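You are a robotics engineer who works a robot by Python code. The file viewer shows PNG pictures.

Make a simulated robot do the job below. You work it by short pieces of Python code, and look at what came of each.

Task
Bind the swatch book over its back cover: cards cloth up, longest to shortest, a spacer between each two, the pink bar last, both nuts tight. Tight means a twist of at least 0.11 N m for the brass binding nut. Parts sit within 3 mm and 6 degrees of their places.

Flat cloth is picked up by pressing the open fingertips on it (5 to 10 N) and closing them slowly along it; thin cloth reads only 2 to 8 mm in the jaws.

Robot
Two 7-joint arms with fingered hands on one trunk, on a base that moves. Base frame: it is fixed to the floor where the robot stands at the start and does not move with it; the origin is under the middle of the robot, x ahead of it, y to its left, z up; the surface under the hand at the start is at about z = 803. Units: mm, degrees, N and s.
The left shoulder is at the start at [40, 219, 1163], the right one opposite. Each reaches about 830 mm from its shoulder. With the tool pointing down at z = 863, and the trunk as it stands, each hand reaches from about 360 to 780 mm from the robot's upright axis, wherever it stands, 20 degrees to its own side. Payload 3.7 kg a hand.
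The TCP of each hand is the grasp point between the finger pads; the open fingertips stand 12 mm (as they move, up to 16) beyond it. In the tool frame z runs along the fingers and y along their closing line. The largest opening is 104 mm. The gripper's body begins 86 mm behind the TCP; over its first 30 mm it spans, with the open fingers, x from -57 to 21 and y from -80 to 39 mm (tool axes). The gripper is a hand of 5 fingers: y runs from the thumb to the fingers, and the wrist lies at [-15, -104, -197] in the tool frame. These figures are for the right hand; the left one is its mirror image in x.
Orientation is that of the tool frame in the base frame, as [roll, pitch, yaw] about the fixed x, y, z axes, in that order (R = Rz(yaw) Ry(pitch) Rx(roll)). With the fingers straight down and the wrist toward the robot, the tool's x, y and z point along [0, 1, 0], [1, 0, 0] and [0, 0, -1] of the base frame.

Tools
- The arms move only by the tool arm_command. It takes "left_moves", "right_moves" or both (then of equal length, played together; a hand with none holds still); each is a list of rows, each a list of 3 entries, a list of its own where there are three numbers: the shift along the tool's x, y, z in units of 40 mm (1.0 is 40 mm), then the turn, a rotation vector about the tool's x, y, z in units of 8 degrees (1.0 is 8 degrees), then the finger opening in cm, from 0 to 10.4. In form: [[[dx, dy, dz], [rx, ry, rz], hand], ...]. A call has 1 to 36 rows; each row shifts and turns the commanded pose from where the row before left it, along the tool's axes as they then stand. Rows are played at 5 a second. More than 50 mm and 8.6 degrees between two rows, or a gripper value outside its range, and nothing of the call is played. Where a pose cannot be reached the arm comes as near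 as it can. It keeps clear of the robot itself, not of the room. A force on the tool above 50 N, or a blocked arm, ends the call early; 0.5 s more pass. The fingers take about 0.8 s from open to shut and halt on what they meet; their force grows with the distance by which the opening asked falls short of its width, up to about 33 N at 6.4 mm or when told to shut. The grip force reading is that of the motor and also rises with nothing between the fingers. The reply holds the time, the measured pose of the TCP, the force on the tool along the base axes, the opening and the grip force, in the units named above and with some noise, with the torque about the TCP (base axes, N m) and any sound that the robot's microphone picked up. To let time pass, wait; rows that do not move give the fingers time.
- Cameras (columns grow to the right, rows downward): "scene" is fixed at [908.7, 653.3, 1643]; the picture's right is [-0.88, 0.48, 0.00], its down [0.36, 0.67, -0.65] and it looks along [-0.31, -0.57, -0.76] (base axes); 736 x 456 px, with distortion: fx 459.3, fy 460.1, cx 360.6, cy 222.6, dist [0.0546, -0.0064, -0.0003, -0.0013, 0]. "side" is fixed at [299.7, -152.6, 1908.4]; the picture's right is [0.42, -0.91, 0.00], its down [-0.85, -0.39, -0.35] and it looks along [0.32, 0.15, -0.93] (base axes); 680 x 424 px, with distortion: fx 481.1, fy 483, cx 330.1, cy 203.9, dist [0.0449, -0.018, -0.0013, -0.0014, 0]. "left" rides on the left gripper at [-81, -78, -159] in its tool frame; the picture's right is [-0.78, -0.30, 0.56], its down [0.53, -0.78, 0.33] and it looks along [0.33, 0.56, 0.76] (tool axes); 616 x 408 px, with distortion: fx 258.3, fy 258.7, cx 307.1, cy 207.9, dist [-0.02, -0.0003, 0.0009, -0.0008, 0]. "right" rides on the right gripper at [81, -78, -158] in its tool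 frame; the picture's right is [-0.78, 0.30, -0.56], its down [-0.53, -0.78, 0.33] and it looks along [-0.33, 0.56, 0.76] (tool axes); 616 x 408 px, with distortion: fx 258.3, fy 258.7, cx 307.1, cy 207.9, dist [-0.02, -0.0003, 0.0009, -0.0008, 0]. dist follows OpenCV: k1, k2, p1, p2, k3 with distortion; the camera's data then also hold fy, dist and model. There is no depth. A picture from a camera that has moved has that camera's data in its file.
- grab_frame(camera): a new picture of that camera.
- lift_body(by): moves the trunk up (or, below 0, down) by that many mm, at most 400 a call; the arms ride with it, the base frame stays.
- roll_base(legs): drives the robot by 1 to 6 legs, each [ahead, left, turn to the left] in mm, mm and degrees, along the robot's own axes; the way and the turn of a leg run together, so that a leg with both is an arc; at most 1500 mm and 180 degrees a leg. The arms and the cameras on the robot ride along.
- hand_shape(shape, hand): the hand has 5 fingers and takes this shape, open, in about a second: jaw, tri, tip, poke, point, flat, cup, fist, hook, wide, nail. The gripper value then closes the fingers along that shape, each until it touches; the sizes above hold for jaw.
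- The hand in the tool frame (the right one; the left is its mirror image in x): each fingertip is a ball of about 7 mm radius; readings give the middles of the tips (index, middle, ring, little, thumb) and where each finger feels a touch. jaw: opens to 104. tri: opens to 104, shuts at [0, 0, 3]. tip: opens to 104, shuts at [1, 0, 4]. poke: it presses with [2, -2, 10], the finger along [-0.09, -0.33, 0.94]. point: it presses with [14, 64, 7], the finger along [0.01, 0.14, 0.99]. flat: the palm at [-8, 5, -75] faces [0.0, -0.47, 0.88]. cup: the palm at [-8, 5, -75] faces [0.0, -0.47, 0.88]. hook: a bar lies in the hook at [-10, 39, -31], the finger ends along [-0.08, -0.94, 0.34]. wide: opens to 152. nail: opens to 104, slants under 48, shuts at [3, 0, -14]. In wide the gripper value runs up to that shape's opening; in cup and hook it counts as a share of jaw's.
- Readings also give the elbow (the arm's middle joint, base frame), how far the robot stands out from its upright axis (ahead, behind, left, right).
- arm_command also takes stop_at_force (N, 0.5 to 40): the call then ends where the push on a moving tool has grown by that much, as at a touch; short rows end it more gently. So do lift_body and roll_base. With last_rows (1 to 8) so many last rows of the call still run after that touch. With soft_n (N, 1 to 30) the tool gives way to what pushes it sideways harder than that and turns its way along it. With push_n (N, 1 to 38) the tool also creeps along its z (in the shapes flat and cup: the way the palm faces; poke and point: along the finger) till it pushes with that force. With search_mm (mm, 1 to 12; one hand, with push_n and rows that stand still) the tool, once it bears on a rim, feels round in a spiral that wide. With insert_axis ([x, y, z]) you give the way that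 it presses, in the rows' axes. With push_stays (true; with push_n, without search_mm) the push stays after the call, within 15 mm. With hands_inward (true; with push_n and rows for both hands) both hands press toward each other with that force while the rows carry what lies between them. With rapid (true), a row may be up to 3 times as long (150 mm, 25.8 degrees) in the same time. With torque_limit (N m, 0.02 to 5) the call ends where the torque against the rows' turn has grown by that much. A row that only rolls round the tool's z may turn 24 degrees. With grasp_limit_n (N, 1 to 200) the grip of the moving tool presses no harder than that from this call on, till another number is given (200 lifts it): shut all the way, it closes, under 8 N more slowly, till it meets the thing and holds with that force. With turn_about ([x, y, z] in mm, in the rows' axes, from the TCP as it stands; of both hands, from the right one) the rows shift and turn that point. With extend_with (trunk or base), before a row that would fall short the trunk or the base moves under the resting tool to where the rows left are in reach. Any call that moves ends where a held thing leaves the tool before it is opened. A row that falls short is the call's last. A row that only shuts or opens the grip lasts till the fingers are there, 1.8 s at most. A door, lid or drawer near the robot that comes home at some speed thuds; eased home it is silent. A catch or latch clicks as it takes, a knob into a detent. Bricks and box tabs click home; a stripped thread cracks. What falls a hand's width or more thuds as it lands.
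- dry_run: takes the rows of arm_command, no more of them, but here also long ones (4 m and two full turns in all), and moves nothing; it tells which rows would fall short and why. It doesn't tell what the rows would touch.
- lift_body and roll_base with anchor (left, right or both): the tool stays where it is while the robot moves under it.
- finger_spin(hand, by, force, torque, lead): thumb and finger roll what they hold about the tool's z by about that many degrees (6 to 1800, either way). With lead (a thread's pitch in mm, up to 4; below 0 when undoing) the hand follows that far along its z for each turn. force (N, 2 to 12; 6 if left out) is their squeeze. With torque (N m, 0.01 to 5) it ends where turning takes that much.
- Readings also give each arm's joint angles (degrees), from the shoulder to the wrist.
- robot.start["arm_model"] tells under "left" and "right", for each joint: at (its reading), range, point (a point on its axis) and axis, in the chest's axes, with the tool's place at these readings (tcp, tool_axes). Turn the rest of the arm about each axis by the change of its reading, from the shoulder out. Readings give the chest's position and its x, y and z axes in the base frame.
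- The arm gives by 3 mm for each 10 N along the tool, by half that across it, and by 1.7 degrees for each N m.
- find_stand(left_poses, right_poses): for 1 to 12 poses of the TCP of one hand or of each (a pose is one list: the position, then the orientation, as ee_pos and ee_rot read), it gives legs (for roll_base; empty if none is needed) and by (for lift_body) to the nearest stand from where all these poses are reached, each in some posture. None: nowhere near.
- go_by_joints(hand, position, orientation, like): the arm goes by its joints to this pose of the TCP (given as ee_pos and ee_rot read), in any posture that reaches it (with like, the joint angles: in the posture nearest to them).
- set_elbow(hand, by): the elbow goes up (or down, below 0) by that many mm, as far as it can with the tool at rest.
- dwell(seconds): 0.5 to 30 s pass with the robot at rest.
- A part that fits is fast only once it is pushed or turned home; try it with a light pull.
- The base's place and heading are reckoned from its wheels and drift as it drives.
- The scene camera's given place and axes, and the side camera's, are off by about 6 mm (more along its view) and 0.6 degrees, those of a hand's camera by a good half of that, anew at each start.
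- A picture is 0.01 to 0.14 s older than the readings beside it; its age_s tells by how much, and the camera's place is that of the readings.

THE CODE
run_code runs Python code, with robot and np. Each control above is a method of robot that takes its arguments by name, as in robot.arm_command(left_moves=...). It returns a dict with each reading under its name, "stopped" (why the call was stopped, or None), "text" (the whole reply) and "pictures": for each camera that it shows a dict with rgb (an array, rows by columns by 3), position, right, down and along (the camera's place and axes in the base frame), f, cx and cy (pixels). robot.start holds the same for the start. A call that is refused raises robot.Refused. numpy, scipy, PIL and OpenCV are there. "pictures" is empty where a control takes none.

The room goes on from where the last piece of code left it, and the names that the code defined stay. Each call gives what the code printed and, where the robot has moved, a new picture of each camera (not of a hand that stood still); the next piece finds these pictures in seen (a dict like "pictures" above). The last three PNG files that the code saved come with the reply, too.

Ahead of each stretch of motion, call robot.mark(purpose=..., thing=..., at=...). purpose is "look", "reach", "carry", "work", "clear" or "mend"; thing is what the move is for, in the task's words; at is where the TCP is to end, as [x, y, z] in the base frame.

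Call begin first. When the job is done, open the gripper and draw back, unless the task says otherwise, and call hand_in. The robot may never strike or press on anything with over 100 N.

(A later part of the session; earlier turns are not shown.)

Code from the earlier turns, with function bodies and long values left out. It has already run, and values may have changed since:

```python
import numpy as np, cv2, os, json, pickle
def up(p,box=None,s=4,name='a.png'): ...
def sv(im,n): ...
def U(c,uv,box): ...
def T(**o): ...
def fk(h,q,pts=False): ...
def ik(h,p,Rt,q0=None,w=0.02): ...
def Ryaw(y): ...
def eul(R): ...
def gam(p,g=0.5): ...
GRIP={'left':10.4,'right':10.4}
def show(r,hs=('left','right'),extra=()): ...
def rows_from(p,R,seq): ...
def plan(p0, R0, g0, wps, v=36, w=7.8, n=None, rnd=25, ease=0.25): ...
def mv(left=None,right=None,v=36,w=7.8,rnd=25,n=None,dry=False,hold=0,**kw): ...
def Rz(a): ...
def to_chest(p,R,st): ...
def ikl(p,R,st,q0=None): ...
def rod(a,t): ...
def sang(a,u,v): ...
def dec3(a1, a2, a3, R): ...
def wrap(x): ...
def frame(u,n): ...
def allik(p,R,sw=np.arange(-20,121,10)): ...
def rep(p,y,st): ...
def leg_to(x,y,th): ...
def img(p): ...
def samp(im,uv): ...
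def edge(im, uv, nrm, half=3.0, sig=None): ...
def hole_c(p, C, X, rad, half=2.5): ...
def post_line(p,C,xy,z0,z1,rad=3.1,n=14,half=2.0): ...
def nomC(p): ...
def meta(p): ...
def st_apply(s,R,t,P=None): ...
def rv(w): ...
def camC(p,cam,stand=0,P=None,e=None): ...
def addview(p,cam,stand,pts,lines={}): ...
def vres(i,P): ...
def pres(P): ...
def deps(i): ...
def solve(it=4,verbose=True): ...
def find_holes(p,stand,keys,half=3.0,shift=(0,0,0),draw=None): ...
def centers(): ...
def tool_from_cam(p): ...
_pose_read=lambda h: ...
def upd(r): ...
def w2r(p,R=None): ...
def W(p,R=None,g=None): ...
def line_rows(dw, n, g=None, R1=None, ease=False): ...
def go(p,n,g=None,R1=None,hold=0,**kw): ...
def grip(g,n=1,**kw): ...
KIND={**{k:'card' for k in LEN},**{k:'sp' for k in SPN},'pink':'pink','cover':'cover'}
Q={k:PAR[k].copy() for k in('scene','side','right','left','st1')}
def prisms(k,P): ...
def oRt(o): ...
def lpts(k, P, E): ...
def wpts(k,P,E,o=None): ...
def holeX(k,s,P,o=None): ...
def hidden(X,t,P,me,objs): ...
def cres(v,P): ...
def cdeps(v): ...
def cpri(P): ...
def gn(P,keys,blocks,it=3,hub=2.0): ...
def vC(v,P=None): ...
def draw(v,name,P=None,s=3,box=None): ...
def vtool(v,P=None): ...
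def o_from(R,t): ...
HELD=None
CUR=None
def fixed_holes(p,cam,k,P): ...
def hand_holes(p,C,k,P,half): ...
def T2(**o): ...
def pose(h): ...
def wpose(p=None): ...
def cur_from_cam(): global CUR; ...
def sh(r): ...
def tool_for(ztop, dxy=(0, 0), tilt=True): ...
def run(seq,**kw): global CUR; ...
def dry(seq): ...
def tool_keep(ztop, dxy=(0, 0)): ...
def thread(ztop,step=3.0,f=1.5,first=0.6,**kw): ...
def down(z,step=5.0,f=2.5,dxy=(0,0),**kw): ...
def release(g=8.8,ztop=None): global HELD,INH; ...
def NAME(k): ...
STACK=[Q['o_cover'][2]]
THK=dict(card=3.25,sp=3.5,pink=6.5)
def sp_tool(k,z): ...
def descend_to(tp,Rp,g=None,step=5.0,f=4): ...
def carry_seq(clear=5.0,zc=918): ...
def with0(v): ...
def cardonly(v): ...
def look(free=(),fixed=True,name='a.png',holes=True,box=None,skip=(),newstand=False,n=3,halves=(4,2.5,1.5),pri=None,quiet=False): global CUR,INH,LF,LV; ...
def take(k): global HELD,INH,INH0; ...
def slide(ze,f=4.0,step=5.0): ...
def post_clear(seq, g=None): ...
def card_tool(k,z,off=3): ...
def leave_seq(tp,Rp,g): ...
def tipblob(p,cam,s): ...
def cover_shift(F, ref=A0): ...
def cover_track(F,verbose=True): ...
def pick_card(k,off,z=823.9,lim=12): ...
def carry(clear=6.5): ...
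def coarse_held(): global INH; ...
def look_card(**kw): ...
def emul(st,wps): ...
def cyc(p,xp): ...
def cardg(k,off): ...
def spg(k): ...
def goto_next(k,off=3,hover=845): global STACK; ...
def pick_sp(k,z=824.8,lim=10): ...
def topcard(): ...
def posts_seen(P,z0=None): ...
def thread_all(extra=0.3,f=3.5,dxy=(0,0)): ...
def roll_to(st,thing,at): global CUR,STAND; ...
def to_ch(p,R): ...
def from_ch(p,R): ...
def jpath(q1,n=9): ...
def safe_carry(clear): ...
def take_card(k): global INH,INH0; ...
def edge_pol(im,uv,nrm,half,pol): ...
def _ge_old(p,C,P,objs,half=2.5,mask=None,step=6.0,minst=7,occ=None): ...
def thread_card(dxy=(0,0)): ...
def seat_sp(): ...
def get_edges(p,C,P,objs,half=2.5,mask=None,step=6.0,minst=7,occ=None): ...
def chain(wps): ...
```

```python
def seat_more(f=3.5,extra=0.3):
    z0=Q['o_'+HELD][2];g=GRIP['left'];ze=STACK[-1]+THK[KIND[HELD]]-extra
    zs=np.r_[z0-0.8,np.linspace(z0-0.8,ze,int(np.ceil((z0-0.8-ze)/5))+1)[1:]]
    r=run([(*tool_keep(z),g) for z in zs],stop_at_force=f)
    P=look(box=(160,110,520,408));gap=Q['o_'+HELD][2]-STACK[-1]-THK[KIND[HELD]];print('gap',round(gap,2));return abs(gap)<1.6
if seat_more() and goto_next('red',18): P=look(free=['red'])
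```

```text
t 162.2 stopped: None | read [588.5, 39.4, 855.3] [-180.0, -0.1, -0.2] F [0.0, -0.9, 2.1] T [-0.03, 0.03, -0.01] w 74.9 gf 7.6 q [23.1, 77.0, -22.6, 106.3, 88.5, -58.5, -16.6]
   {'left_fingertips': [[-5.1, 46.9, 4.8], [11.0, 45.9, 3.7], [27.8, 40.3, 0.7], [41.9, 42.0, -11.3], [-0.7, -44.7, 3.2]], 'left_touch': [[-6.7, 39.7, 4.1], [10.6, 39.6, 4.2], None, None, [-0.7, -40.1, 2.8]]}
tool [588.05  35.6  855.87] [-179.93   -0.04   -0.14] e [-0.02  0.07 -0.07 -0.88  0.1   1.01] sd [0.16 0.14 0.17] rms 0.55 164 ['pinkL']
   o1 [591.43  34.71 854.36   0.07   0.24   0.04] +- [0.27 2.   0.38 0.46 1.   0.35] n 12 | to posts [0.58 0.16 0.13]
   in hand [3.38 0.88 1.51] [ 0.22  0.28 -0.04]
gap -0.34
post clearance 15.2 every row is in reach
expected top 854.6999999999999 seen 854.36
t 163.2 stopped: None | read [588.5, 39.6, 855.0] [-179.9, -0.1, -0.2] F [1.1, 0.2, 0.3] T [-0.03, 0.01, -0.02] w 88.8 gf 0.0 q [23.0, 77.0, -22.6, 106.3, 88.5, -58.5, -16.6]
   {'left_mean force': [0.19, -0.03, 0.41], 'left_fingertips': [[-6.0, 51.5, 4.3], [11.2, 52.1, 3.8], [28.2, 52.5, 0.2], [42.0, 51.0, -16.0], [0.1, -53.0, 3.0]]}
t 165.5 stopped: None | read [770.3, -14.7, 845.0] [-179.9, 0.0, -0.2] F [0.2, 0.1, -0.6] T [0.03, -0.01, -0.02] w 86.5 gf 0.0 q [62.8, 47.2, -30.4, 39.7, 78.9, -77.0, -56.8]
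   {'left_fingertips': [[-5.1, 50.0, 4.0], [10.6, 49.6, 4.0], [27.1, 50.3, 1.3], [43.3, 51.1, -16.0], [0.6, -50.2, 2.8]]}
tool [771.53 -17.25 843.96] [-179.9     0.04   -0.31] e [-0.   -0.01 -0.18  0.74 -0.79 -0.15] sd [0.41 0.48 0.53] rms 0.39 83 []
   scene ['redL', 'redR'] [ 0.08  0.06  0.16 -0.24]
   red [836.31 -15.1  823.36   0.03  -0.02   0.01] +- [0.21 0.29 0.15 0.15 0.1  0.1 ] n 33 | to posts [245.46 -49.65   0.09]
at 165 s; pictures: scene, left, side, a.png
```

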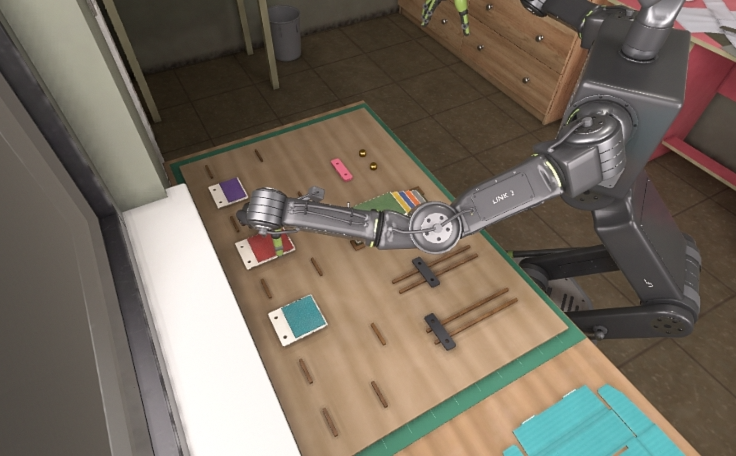

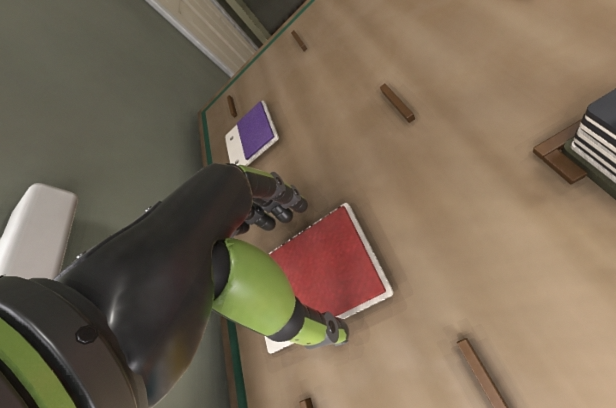

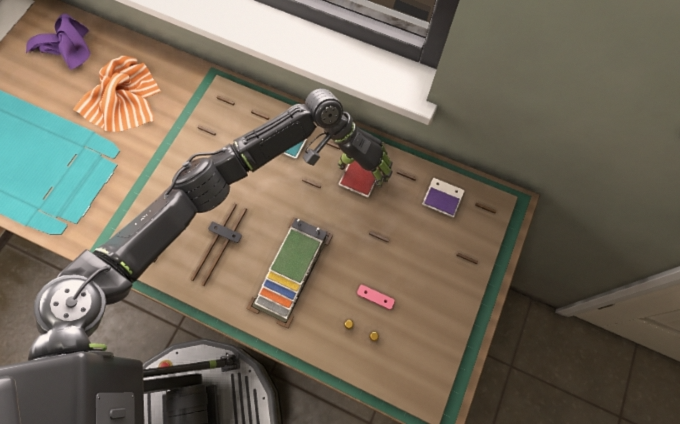

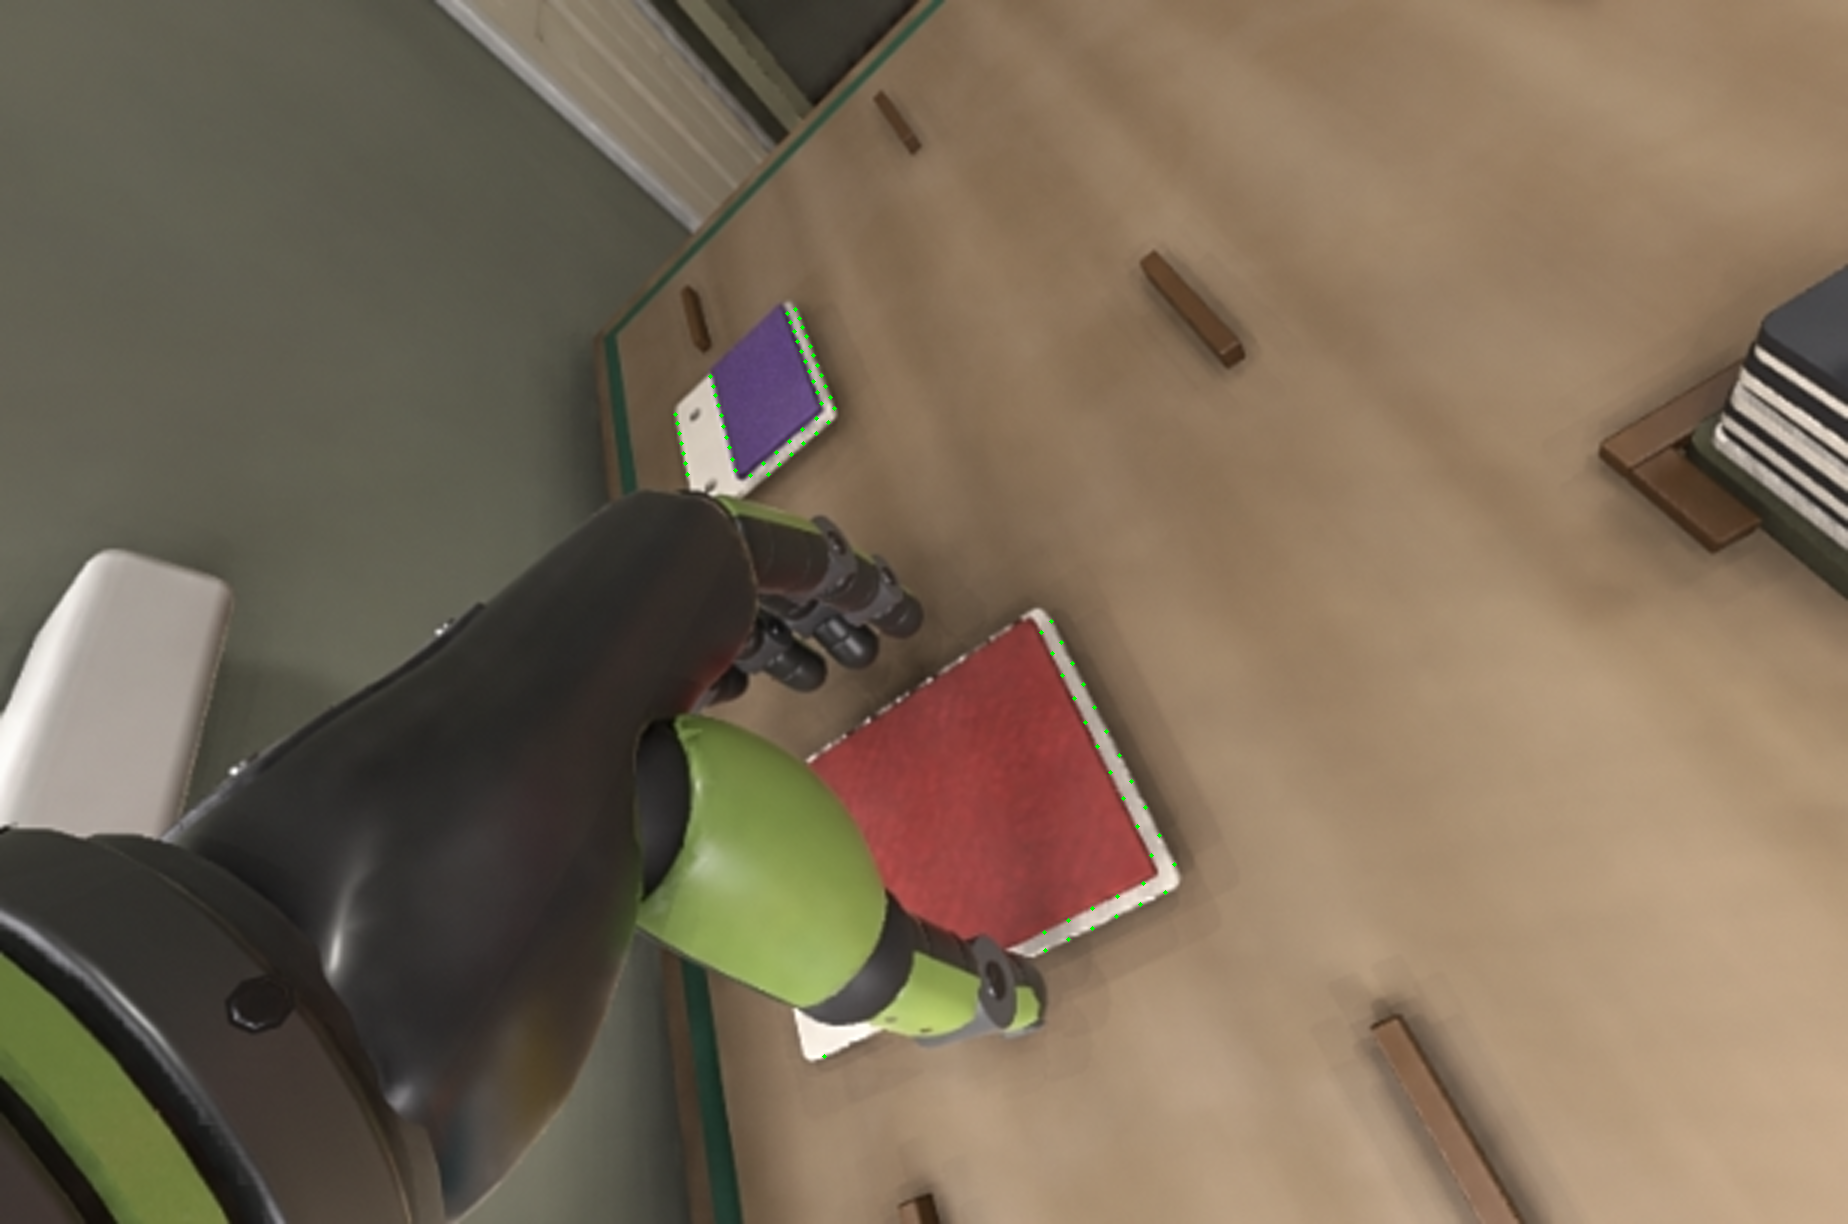

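```python
best=None
for off in (12,14,16,18):
    tp,Rp=card_tool('red',823.9,off)
    txt=robot.dry_run(left_moves=rows_from(*CUR,descend_to(tp+[2,0,-1],Rp,8.55)))['text'].split('left fingertips')[0].strip();print(off,txt[:100])
    if txt.startswith('every') : best=off;break
best=max(best,14)
robot.mark(purpose='reach',thing=NAME('red'),at=[float(x) for x in card_tool('red',824,best)[0]])
if pick_card('red',best,z=824.2):
    take_card('red')
    if safe_carry(8): P=look_card(box=(160,110,520,408))
```

```text
12 every row is in reach
t 166.6 stopped: None | read [774.2, -11.5, 825.4] [-179.8, 0.2, 0.2] F [-0.3, -0.6, 0.0] T [0.01, -0.01, -0.03] w 86.5 gf 0.0 q [61.9, 46.2, -30.0, 36.7, 78.8, -75.2, -59.2]
   {'left_fingertips': [[-5.1, 50.0, 4.0], [10.6, 49.6, 4.0], [27.1, 50.3, 1.3], [43.3, 51.1, -16.0], [0.6, -50.2, 2.8]]}
tool [775.23 -15.25 824.56] [-179.93    0.17    0.2 ] e [-0.06 -0.03 -0.19 -0.1  -0.73  0.1 ] sd [0.27 0.21 0.45] rms 0.41 88 ['purpleL']
t 167.9 stopped: None | read [774.4, -11.9, 825.4] [-179.8, 0.1, 0.2] F [-0.5, 0.6, 1.3] T [-0.02, 0.0, 0.02] w 76.8 gf 11.8 q [62.0, 46.1, -30.1, 36.5, 78.8, -75.1, -59.3]
   {'left_mean force': [0.05, -0.01, 0.18], 'left_fingertips': [[-5.5, 44.0, 3.8], [11.3, 44.3, 4.5], [27.7, 44.0, 0.0], [43.4, 40.6, -12.5], [-0.7, -45.4, 3.0]], 'left_touch': [[-5.6, 39.3, 3.6], [10.9, 38.5, 4.7], [28.3, 39.3, 1.4], None, [-0.8, -41.7, 3.2]]}
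tool [775.43 -15.85 824.55] [-179.95    0.07    0.22] e [-0.05 -0.08 -0.18 -0.12 -0.92  0.02] sd [0.4  0.48 0.5 ] rms 0.39 88 ['purpleL']
   scene ['redL', 'redR'] [ 0.06  0.08  0.07 -0.01]
   red [836.32 -14.55 823.37   0.73  -0.05  -0.1 ] +- [0.2  0.32 0.33 0.16 0.38 0.36] n 33 | to posts [245.47 -49.1    0.79]
in hand [60.89 -1.06  1.11]
every row is in reach
t 171.2 stopped: None | read [526.0, 37.6, 902.8] [180.0, 0.0, -0.5] F [0.3, 0.1, 0.0] T [-0.01, -0.01, -0.03] w 76.5 gf 12.5 q [24.7, 81.4, -19.8, 120.0, 87.5, -61.3, -2.9]
   {'left_fingertips': [[-5.5, 44.0, 3.8], [11.3, 44.3, 4.5], [27.7, 44.0, 0.0], [43.4, 40.6, -12.5], [0.0, -46.6, 2.7]], 'left_touch': [[-6.0, 38.4, 3.9], [11.8, 39.3, 4.0], [27.5, 38.3, 2.8], None, [-0.4, -41.1, 2.7]]}
coarse [(3147.7, 2.5, 0.5, 0.0, -1.0), (3147.6, 2.0, 0.5, 0.0, -1.0)]
tool [527.14  35.49 902.38] [-179.95    0.07   -0.52] e [-0.13  0.06  0.02 -1.47  1.18 -0.05] sd [0.32 0.26 0.28] rms 0.49 172 ['pinkL']
   scene ['redL', 'redR'] [ 0.27 -0.13  0.22  0.  ]
   red [588.62  35.57 898.5   -0.21   1.63   0.05] +- [0.18 0.25 0.35 0.15 0.41 0.39] n 33 | to posts [-2.23  1.02 -0.15]
   in hand [61.48 -0.64  3.81] [0.31 1.57 0.  ]
at 171 s; pictures: scene, left, side, a.png
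```

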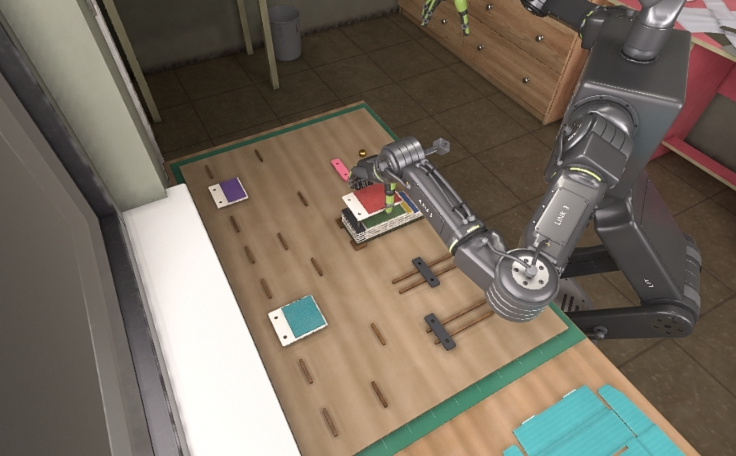

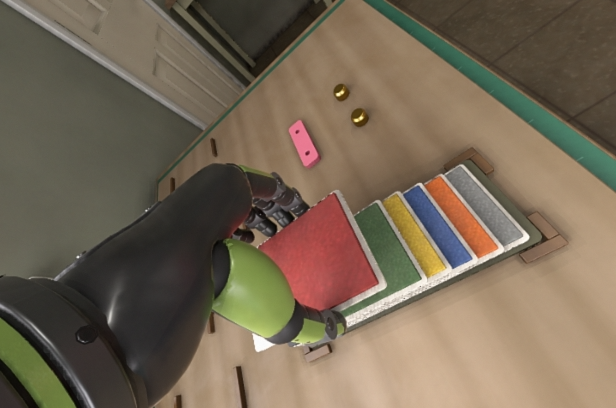

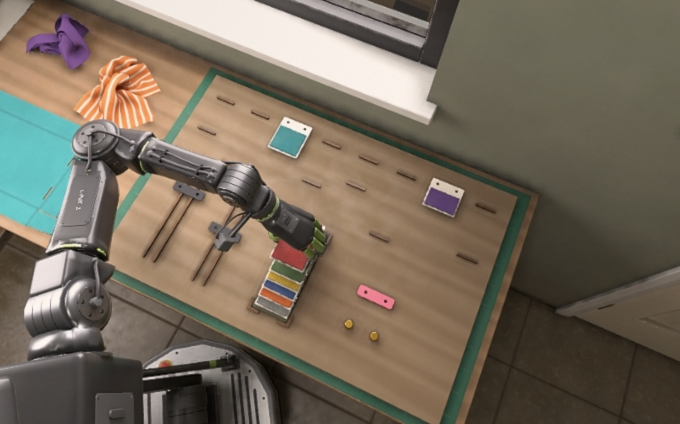

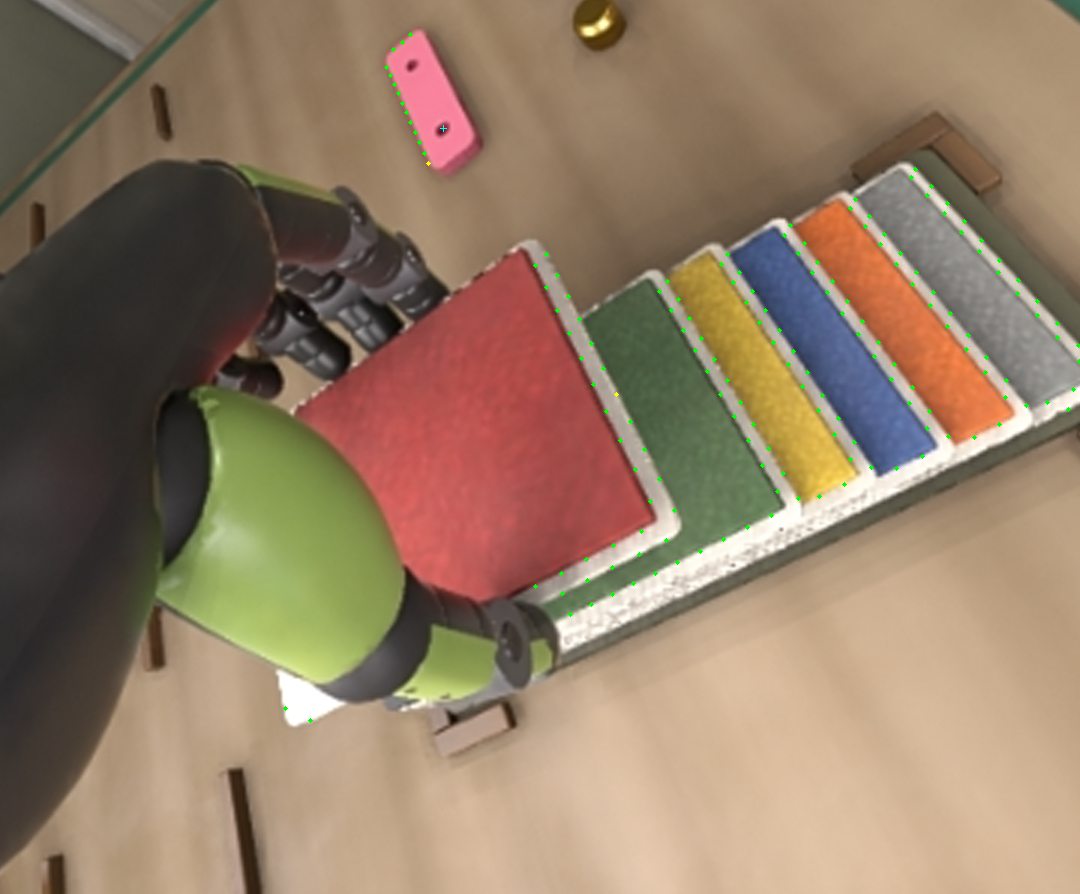

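```python
ok=thread_card((-0.2,0.0))
print(ok,'gap',Q['o_red'][2]-STACK[-1]-3.2)
```

```text
t 172.9 stopped: None | read [530.1, 35.7, 886.0] [180.0, 0.0, -0.5] F [-0.4, 0.3, -0.7] T [0.0, -0.02, -0.04] w 76.5 gf 12.0 q [23.0, 80.7, -20.8, 119.1, 85.9, -59.3, -3.8]
   {'left_fingertips': [[-5.5, 44.0, 3.8], [11.3, 44.3, 4.5], [27.7, 44.0, 0.0], [43.4, 40.6, -12.5], [0.0, -46.6, 2.7]], 'left_touch': [[-6.3, 38.7, 4.0], [10.7, 39.2, 4.2], [27.1, 39.2, 3.1], None, [0.2, -40.8, 3.1]]}
coarse [(3169.4, 2.0, 0.5, 0.0, -1.0), (3164.8, 2.5, 0.5, 0.0, -1.0)]
tool [530.26  33.8  886.32] [179.99   0.09  -0.5 ] e [-0.03 -0.01 -0.08 -2.22  0.13  1.34] sd [0.32 0.24 0.29] rms 0.44 172 ['pinkL']
   red [591.24  34.23 882.92  -0.21   2.45   0.12] +- [0.26 0.29 0.64 0.17 0.45 0.47] n 33 | to posts [ 0.39 -0.32 -0.16]
   in hand [60.98 -0.97  3.3 ] [0.29 2.36 0.13]
t 174.5 stopped: None | read [529.6, 35.6, 861.6] [-179.9, 0.1, -0.1] F [-0.6, -1.1, 0.8] T [0.05, 0.02, -0.03] w 76.4 gf 11.7 q [20.0, 80.1, -22.4, 118.6, 83.1, -55.7, -3.7]
   {'left_fingertips': [[-5.5, 44.0, 3.8], [11.3, 44.3, 4.5], [27.7, 44.0, 0.0], [43.4, 40.6, -12.5], [0.0, -46.6, 2.7]], 'left_touch': [[-6.1, 39.5, 4.6], [10.6, 38.8, 2.3], [28.7, 38.7, -1.3], None, [-0.3, -40.8, 3.0]]}
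coarse [(3281.5, -5.0, 0.0, 0.0, 0.0), (3232.4, -4.5, 0.0, 0.0, 0.0)]
tool [530.25  33.35 861.98] [-179.79    0.12   -0.14] e [ 0.08  0.05 -0.07 -0.13  0.47  1.03] sd [0.24 0.23 0.26] rms 0.41 167 ['pinkL']
   red [591.37  34.09 864.59   0.19  -3.46   0.24] +- [0.19 0.24 0.61 0.14 0.49 0.5 ] n 34 | to posts [ 0.52 -0.46  0.25]
   in hand [61.12 -0.91 -2.74] [ 0.35 -3.58  0.03]
expected top 857.9
True gap 6.68883431338013
at 175 s; pictures: scene, left, side, a.png, b.png
```

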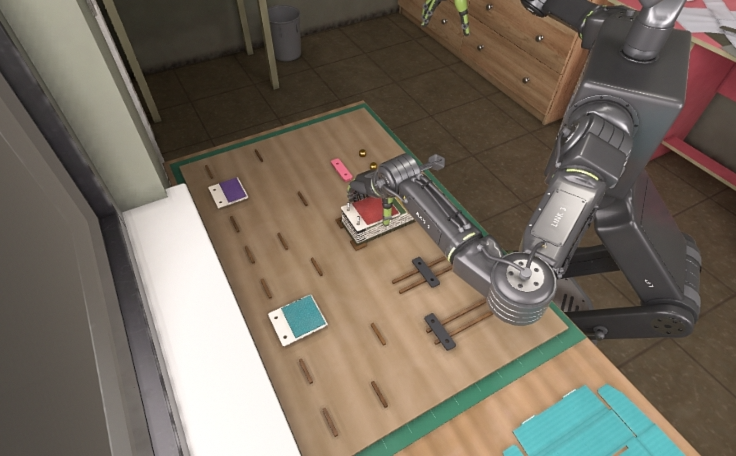

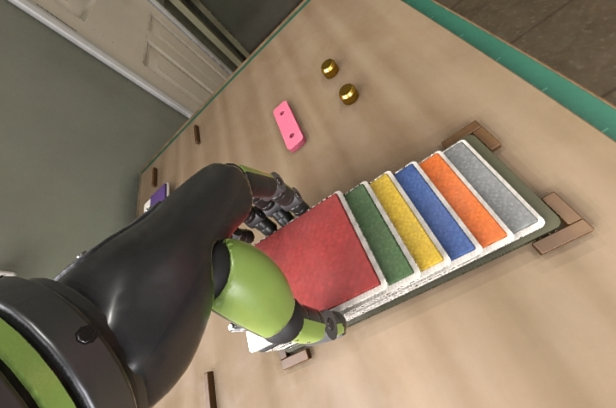

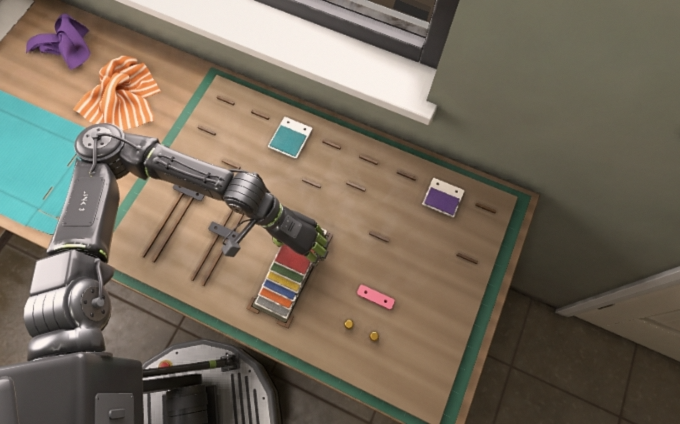

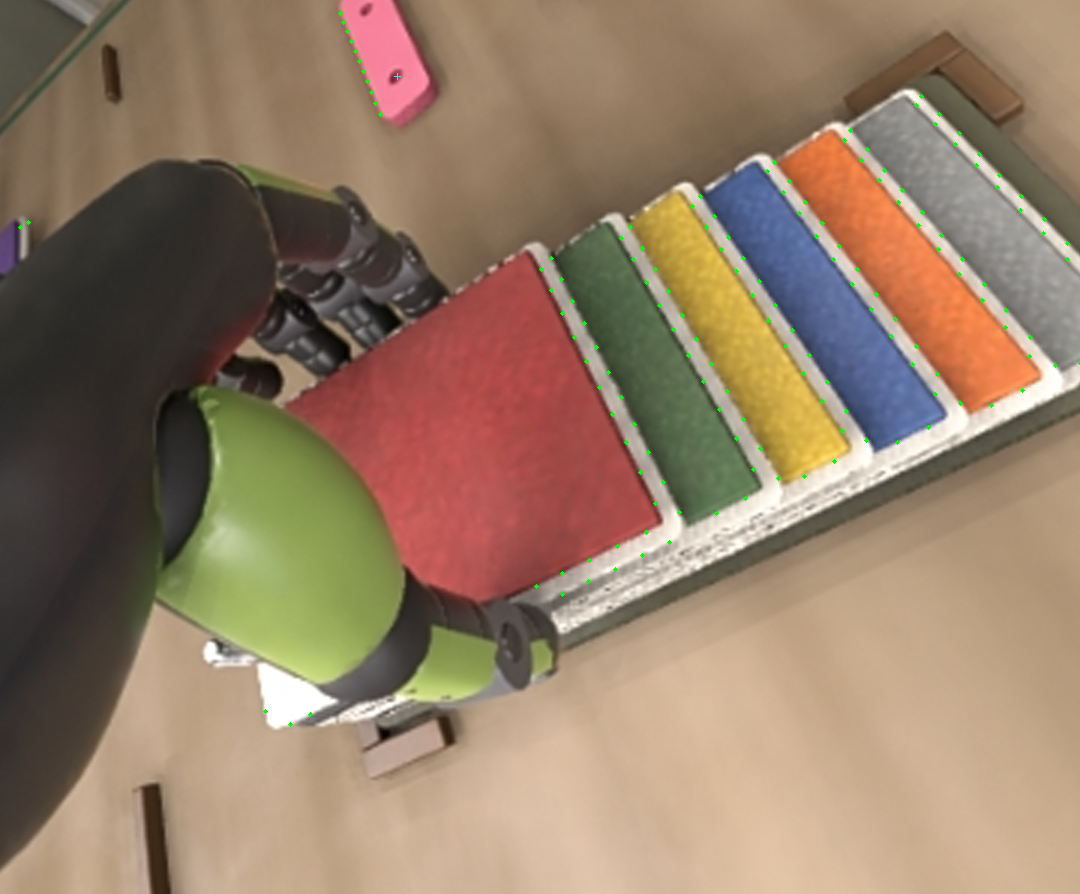

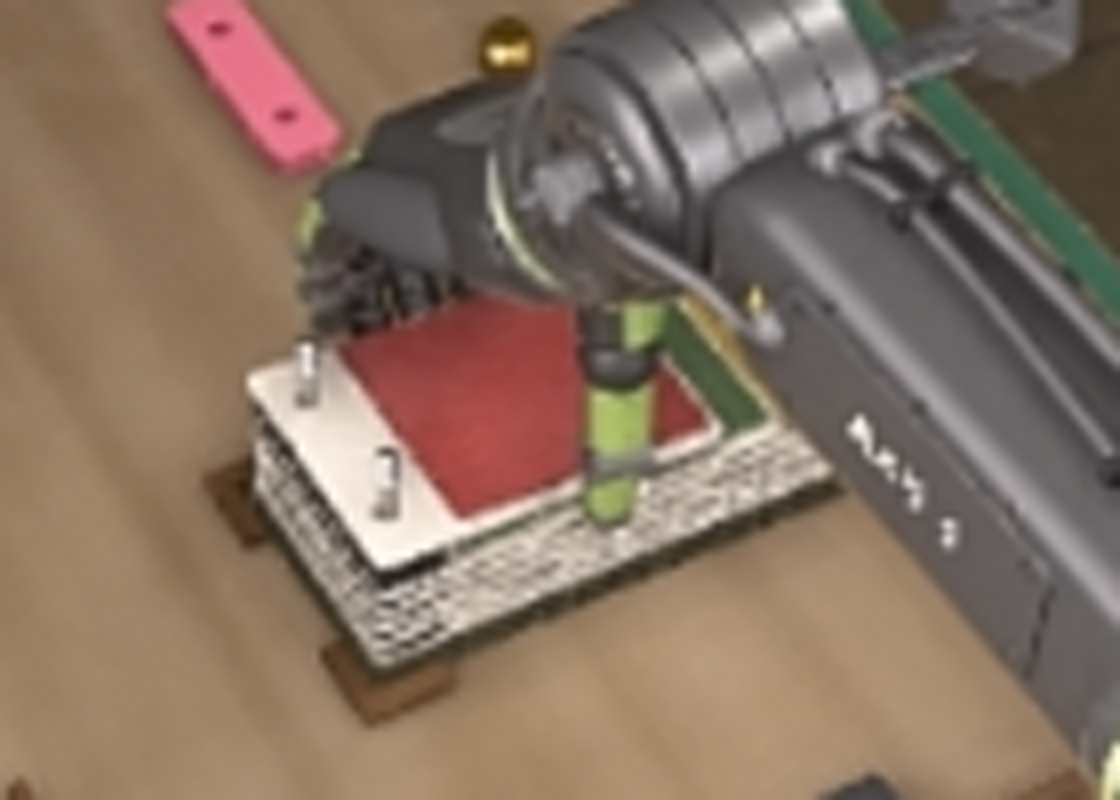

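```python
if goto_next('o0'):
    P=look(free=['o0']); up(LF['scene'],(310,160,450,260),8,'b.png')
```

```text
post clearance 20.2 every row is in reach
expected top 857.9 seen 864.59
t 175.7 stopped: None | read [530.0, 35.6, 861.2] [-180.0, 0.1, -0.1] F [0.3, -0.8, 0.7] T [-0.02, 0.02, -0.04] w 90.1 gf 0.1 q [19.9, 80.1, -22.4, 118.6, 83.0, -55.6, -3.6]
   {'left_mean force': [-0.43, -0.08, 0.3], 'left_fingertips': [[-6.2, 51.9, 3.8], [11.6, 51.7, 4.0], [27.7, 51.7, 0.0], [43.2, 49.8, -15.0], [0.6, -51.6, 3.2]]}
t 179.5 stopped: None | read [561.4, 348.4, 843.2] [179.8, 0.0, 0.0] F [0.0, 0.3, -0.3] T [0.02, 0.0, 0.01] w 90.1 gf 0.0 q [65.3, 129.4, -96.0, 108.9, 140.8, -48.5, -84.0]
   {'left_fingertips': [[-6.2, 51.9, 3.8], [11.6, 51.7, 4.0], [27.7, 51.7, 0.0], [42.2, 50.0, -16.5], [0.6, -51.6, 3.2]]}
tool [563.76 345.59 841.84] [179.76   0.02   0.  ] e [-0.11 -0.01 -0.11 -0.2  -1.36  0.05] sd [0.34 0.45 0.49] rms 0.53 90 []
   o0 [565.27 346.1  823.99   0.22   0.    -0.01] +- [0.26 0.36 0.15 0.24 0.1  0.1 ] n 30 | to posts [-25.58 311.55   0.28]
at 180 s; pictures: scene, left, side, a.png, b.png
```

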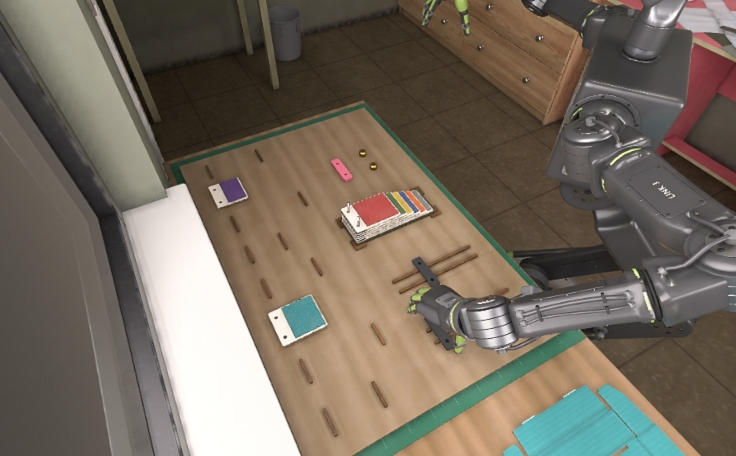

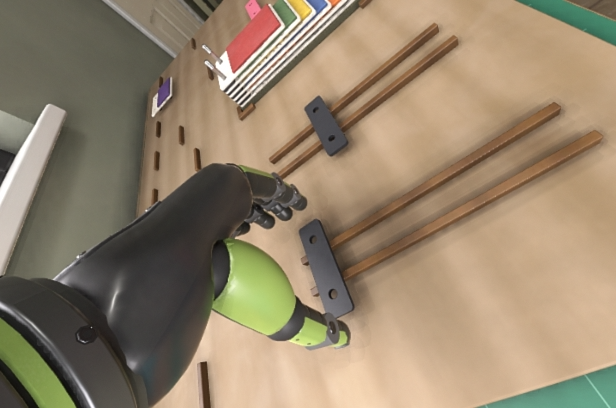

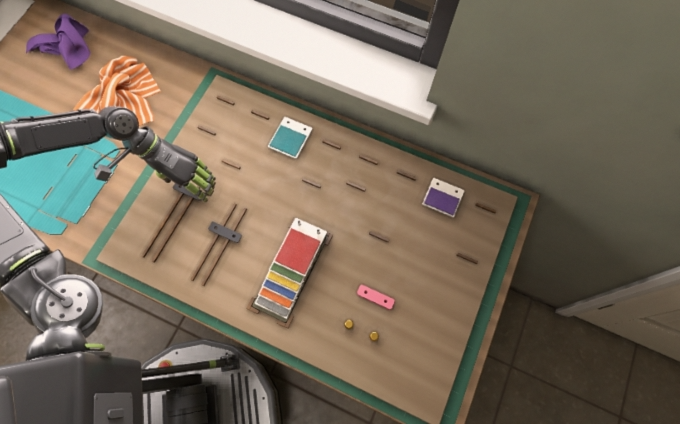

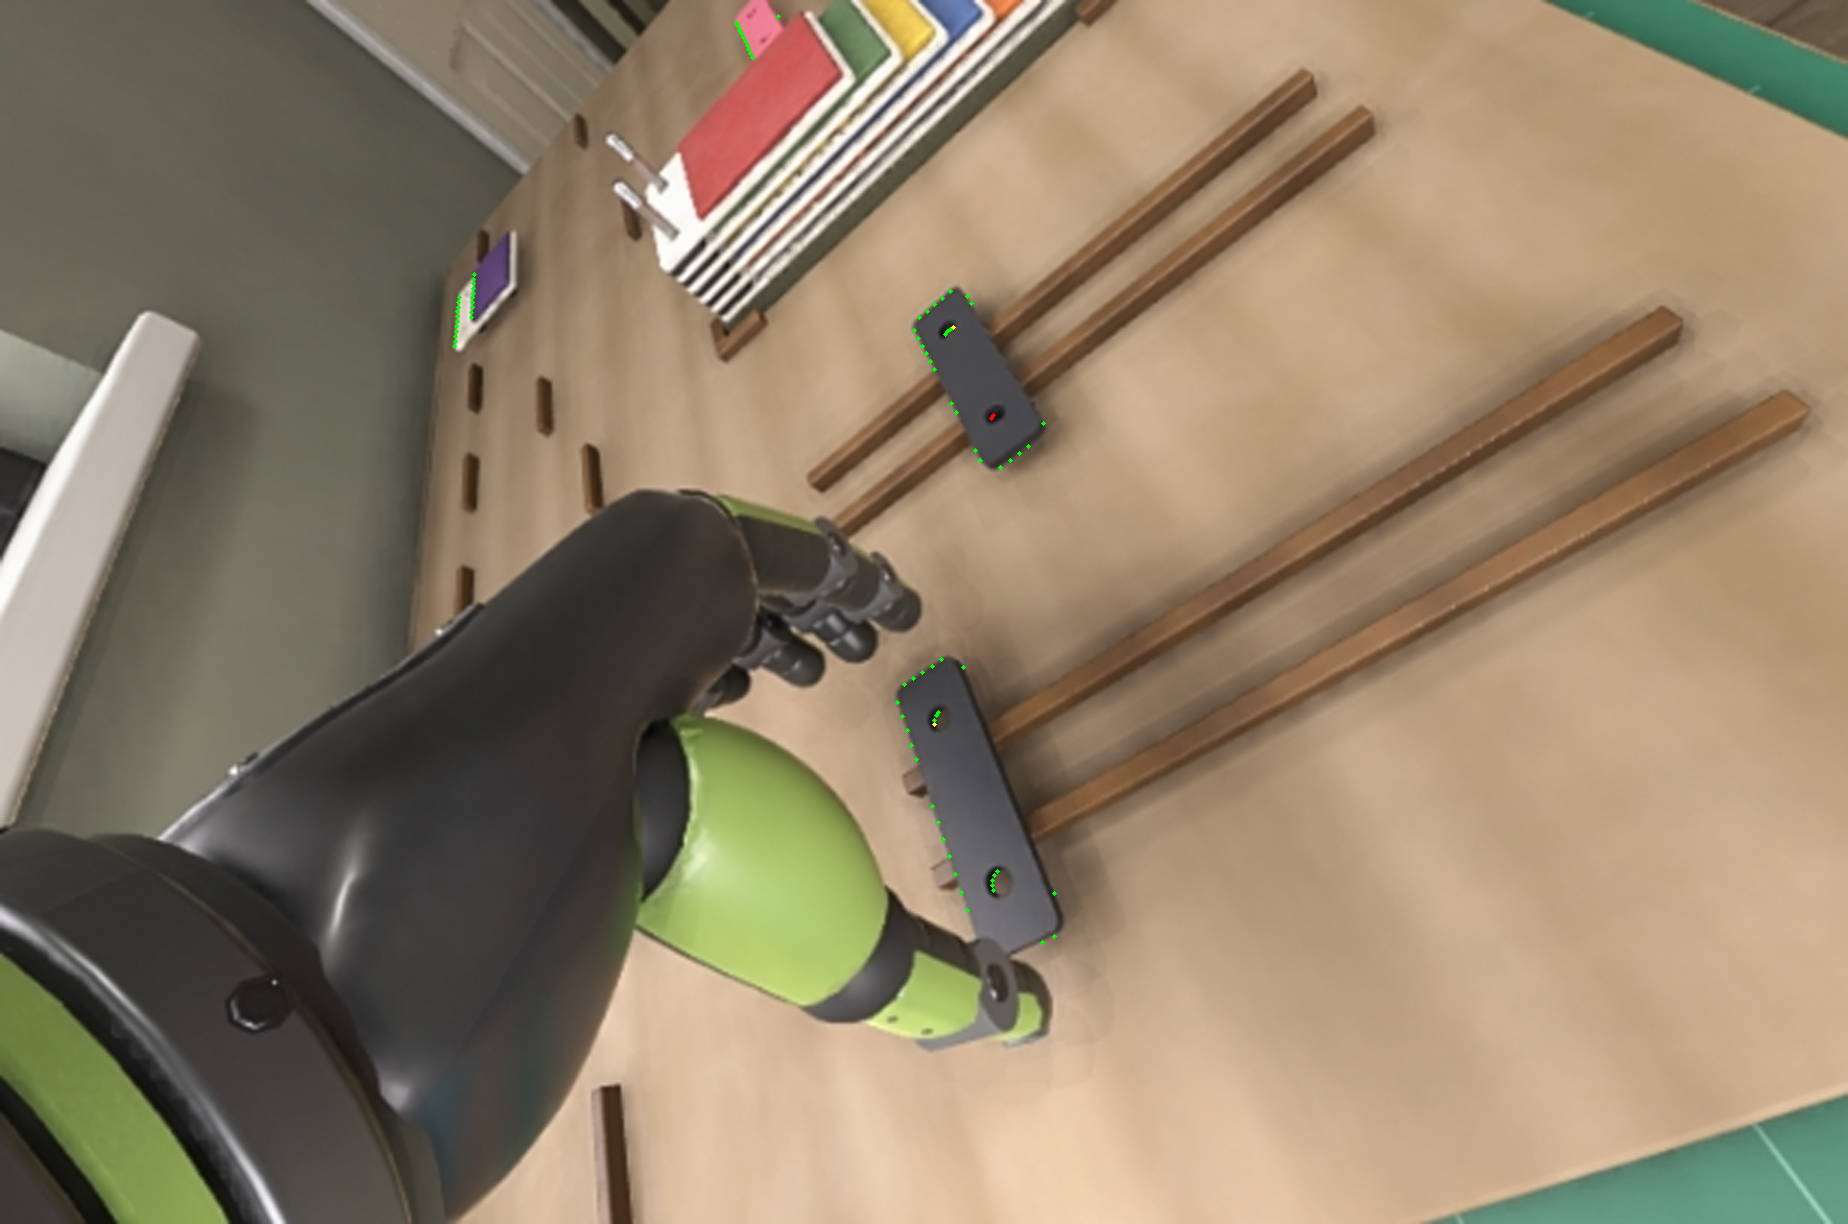

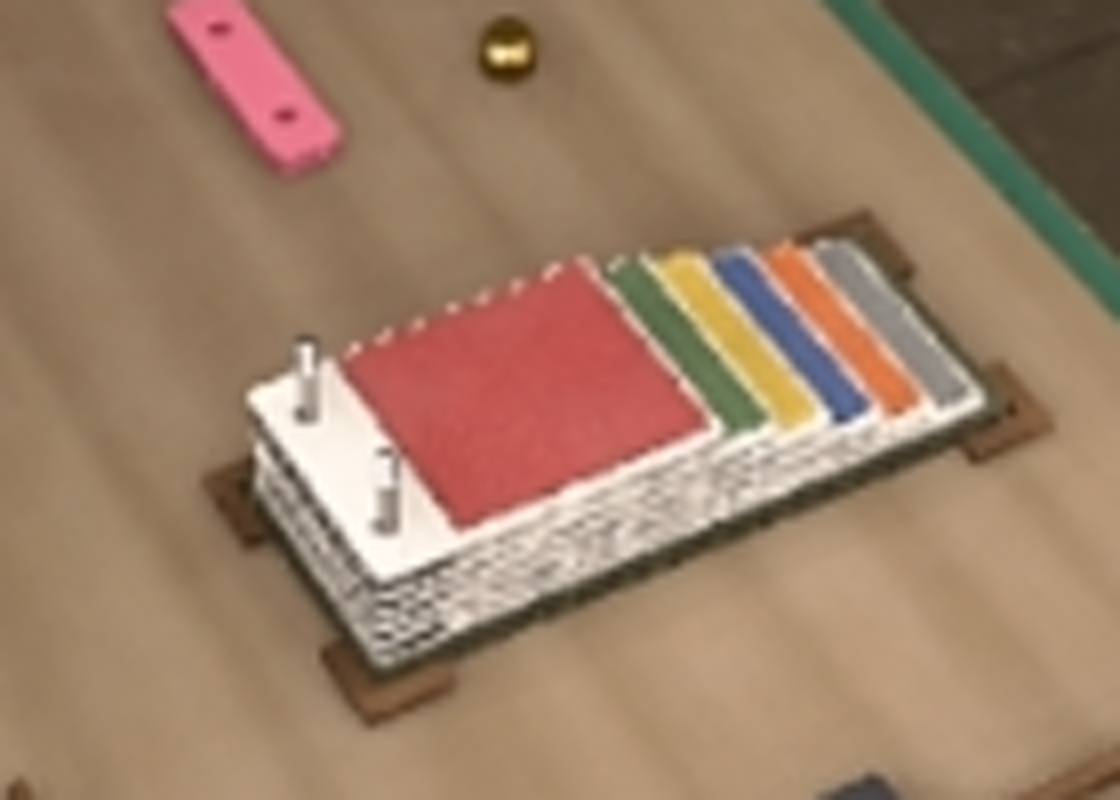

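```python
if pick_sp('o0') and safe_carry(5):
    P=look(free=[topcard()],box=(160,110,560,408)); posts_seen(P)
```

```text
t 180.7 stopped: None | read [562.7, 348.7, 826.0] [179.8, 0.0, 0.0] F [0.2, -0.3, -1.0] T [-0.02, -0.02, 0.01] w 90.1 gf 0.2 q [66.6, 127.9, -99.4, 108.2, 140.5, -46.5, -85.5]
   {'left_fingertips': [[-6.2, 51.9, 3.8], [11.6, 51.7, 4.0], [27.7, 51.7, 0.0], [42.2, 50.0, -16.5], [0.6, -51.6, 3.2]]}
tool [563.42 345.33 824.37] [179.79   0.08   0.05] e [-0.02 -0.02 -0.06  0.06 -1.67  0.1 ] sd [0.33 0.28 0.37] rms 0.69 77 []
t 182.0 stopped: None | read [562.6, 348.6, 826.3] [179.8, 0.0, 0.0] F [-0.1, 0.3, 0.0] T [-0.04, 0.02, 0.04] w 79.7 gf 10.1 q [66.5, 128.0, -99.4, 108.2, 140.5, -46.6, -85.4]
   {'left_mean force': [-0.09, -0.17, 0.17], 'left_fingertips': [[-6.0, 45.8, 3.4], [10.8, 46.0, 3.6], [27.9, 42.9, 0.0], [42.5, 42.5, -13.0], [0.3, -44.1, 4.1]], 'left_touch': [[-6.1, 41.8, 3.7], [10.1, 40.5, 3.9], None, None, [0.1, -38.5, 3.8]]}
tool [563.3  346.05 824.85] [179.82   0.06   0.03] e [-0.01 -0.03 -0.07  0.   -0.88  0.28] sd [0.34 0.48 0.55] rms 0.61 77 []
   o0 [565.16 345.42 823.99  -0.21  -0.     0.03] +- [0.31 0.41 0.2  0.29 0.3  0.19] n 21 | to posts [-25.69 310.87  -0.15]
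in hand [1.86 0.63 0.86]
every row is in reach
t 186.0 stopped: None | read [588.1, 38.8, 898.5] [180.0, -0.2, 0.4] F [-0.3, -0.1, 0.7] T [0.02, 0.0, -0.01] w 77.5 gf 10.3 q [34.3, 80.2, -29.1, 107.3, 92.2, -61.6, -14.1]
   {'left_fingertips': [[-5.7, 45.2, 4.1], [10.8, 46.0, 3.6], [27.9, 42.9, 0.0], [42.5, 42.5, -13.0], [0.3, -45.4, 2.7]], 'left_touch': [[-5.2, 40.0, 3.7], [9.9, 39.7, 3.7], None, None, [0.2, -39.4, 2.9]]}
tool [588.92  35.66 899.37] [-179.97   -0.07    0.39] e [ 0.01  0.1  -0.1   0.08 -0.29  1.12] sd [0.27 0.29 0.39] rms 0.52 224 ['pinkL']
   red [591.04  34.39 859.68   0.24  -0.     0.  ] +- [0.1  0.19 0.48 0.13 0.05 0.05] n 43 | to posts [ 0.19 -0.16  0.3 ]
   o0 [591.43  34.78 898.53  -0.02   1.56   0.46] +- [0.2  0.24 0.51 0.25 0.66 0.32] n 53 | to posts [0.58 0.23 0.03]
   in hand [2.5  0.9  0.84] [-0.41  1.63  0.42]
post L [0.07 0.11] 5.59 [0.71 0.39]
post R [-0.07 -0.06] 5.21 [1.08 0.2 ]
at 186 s; pictures: scene, left, side, a.png
```

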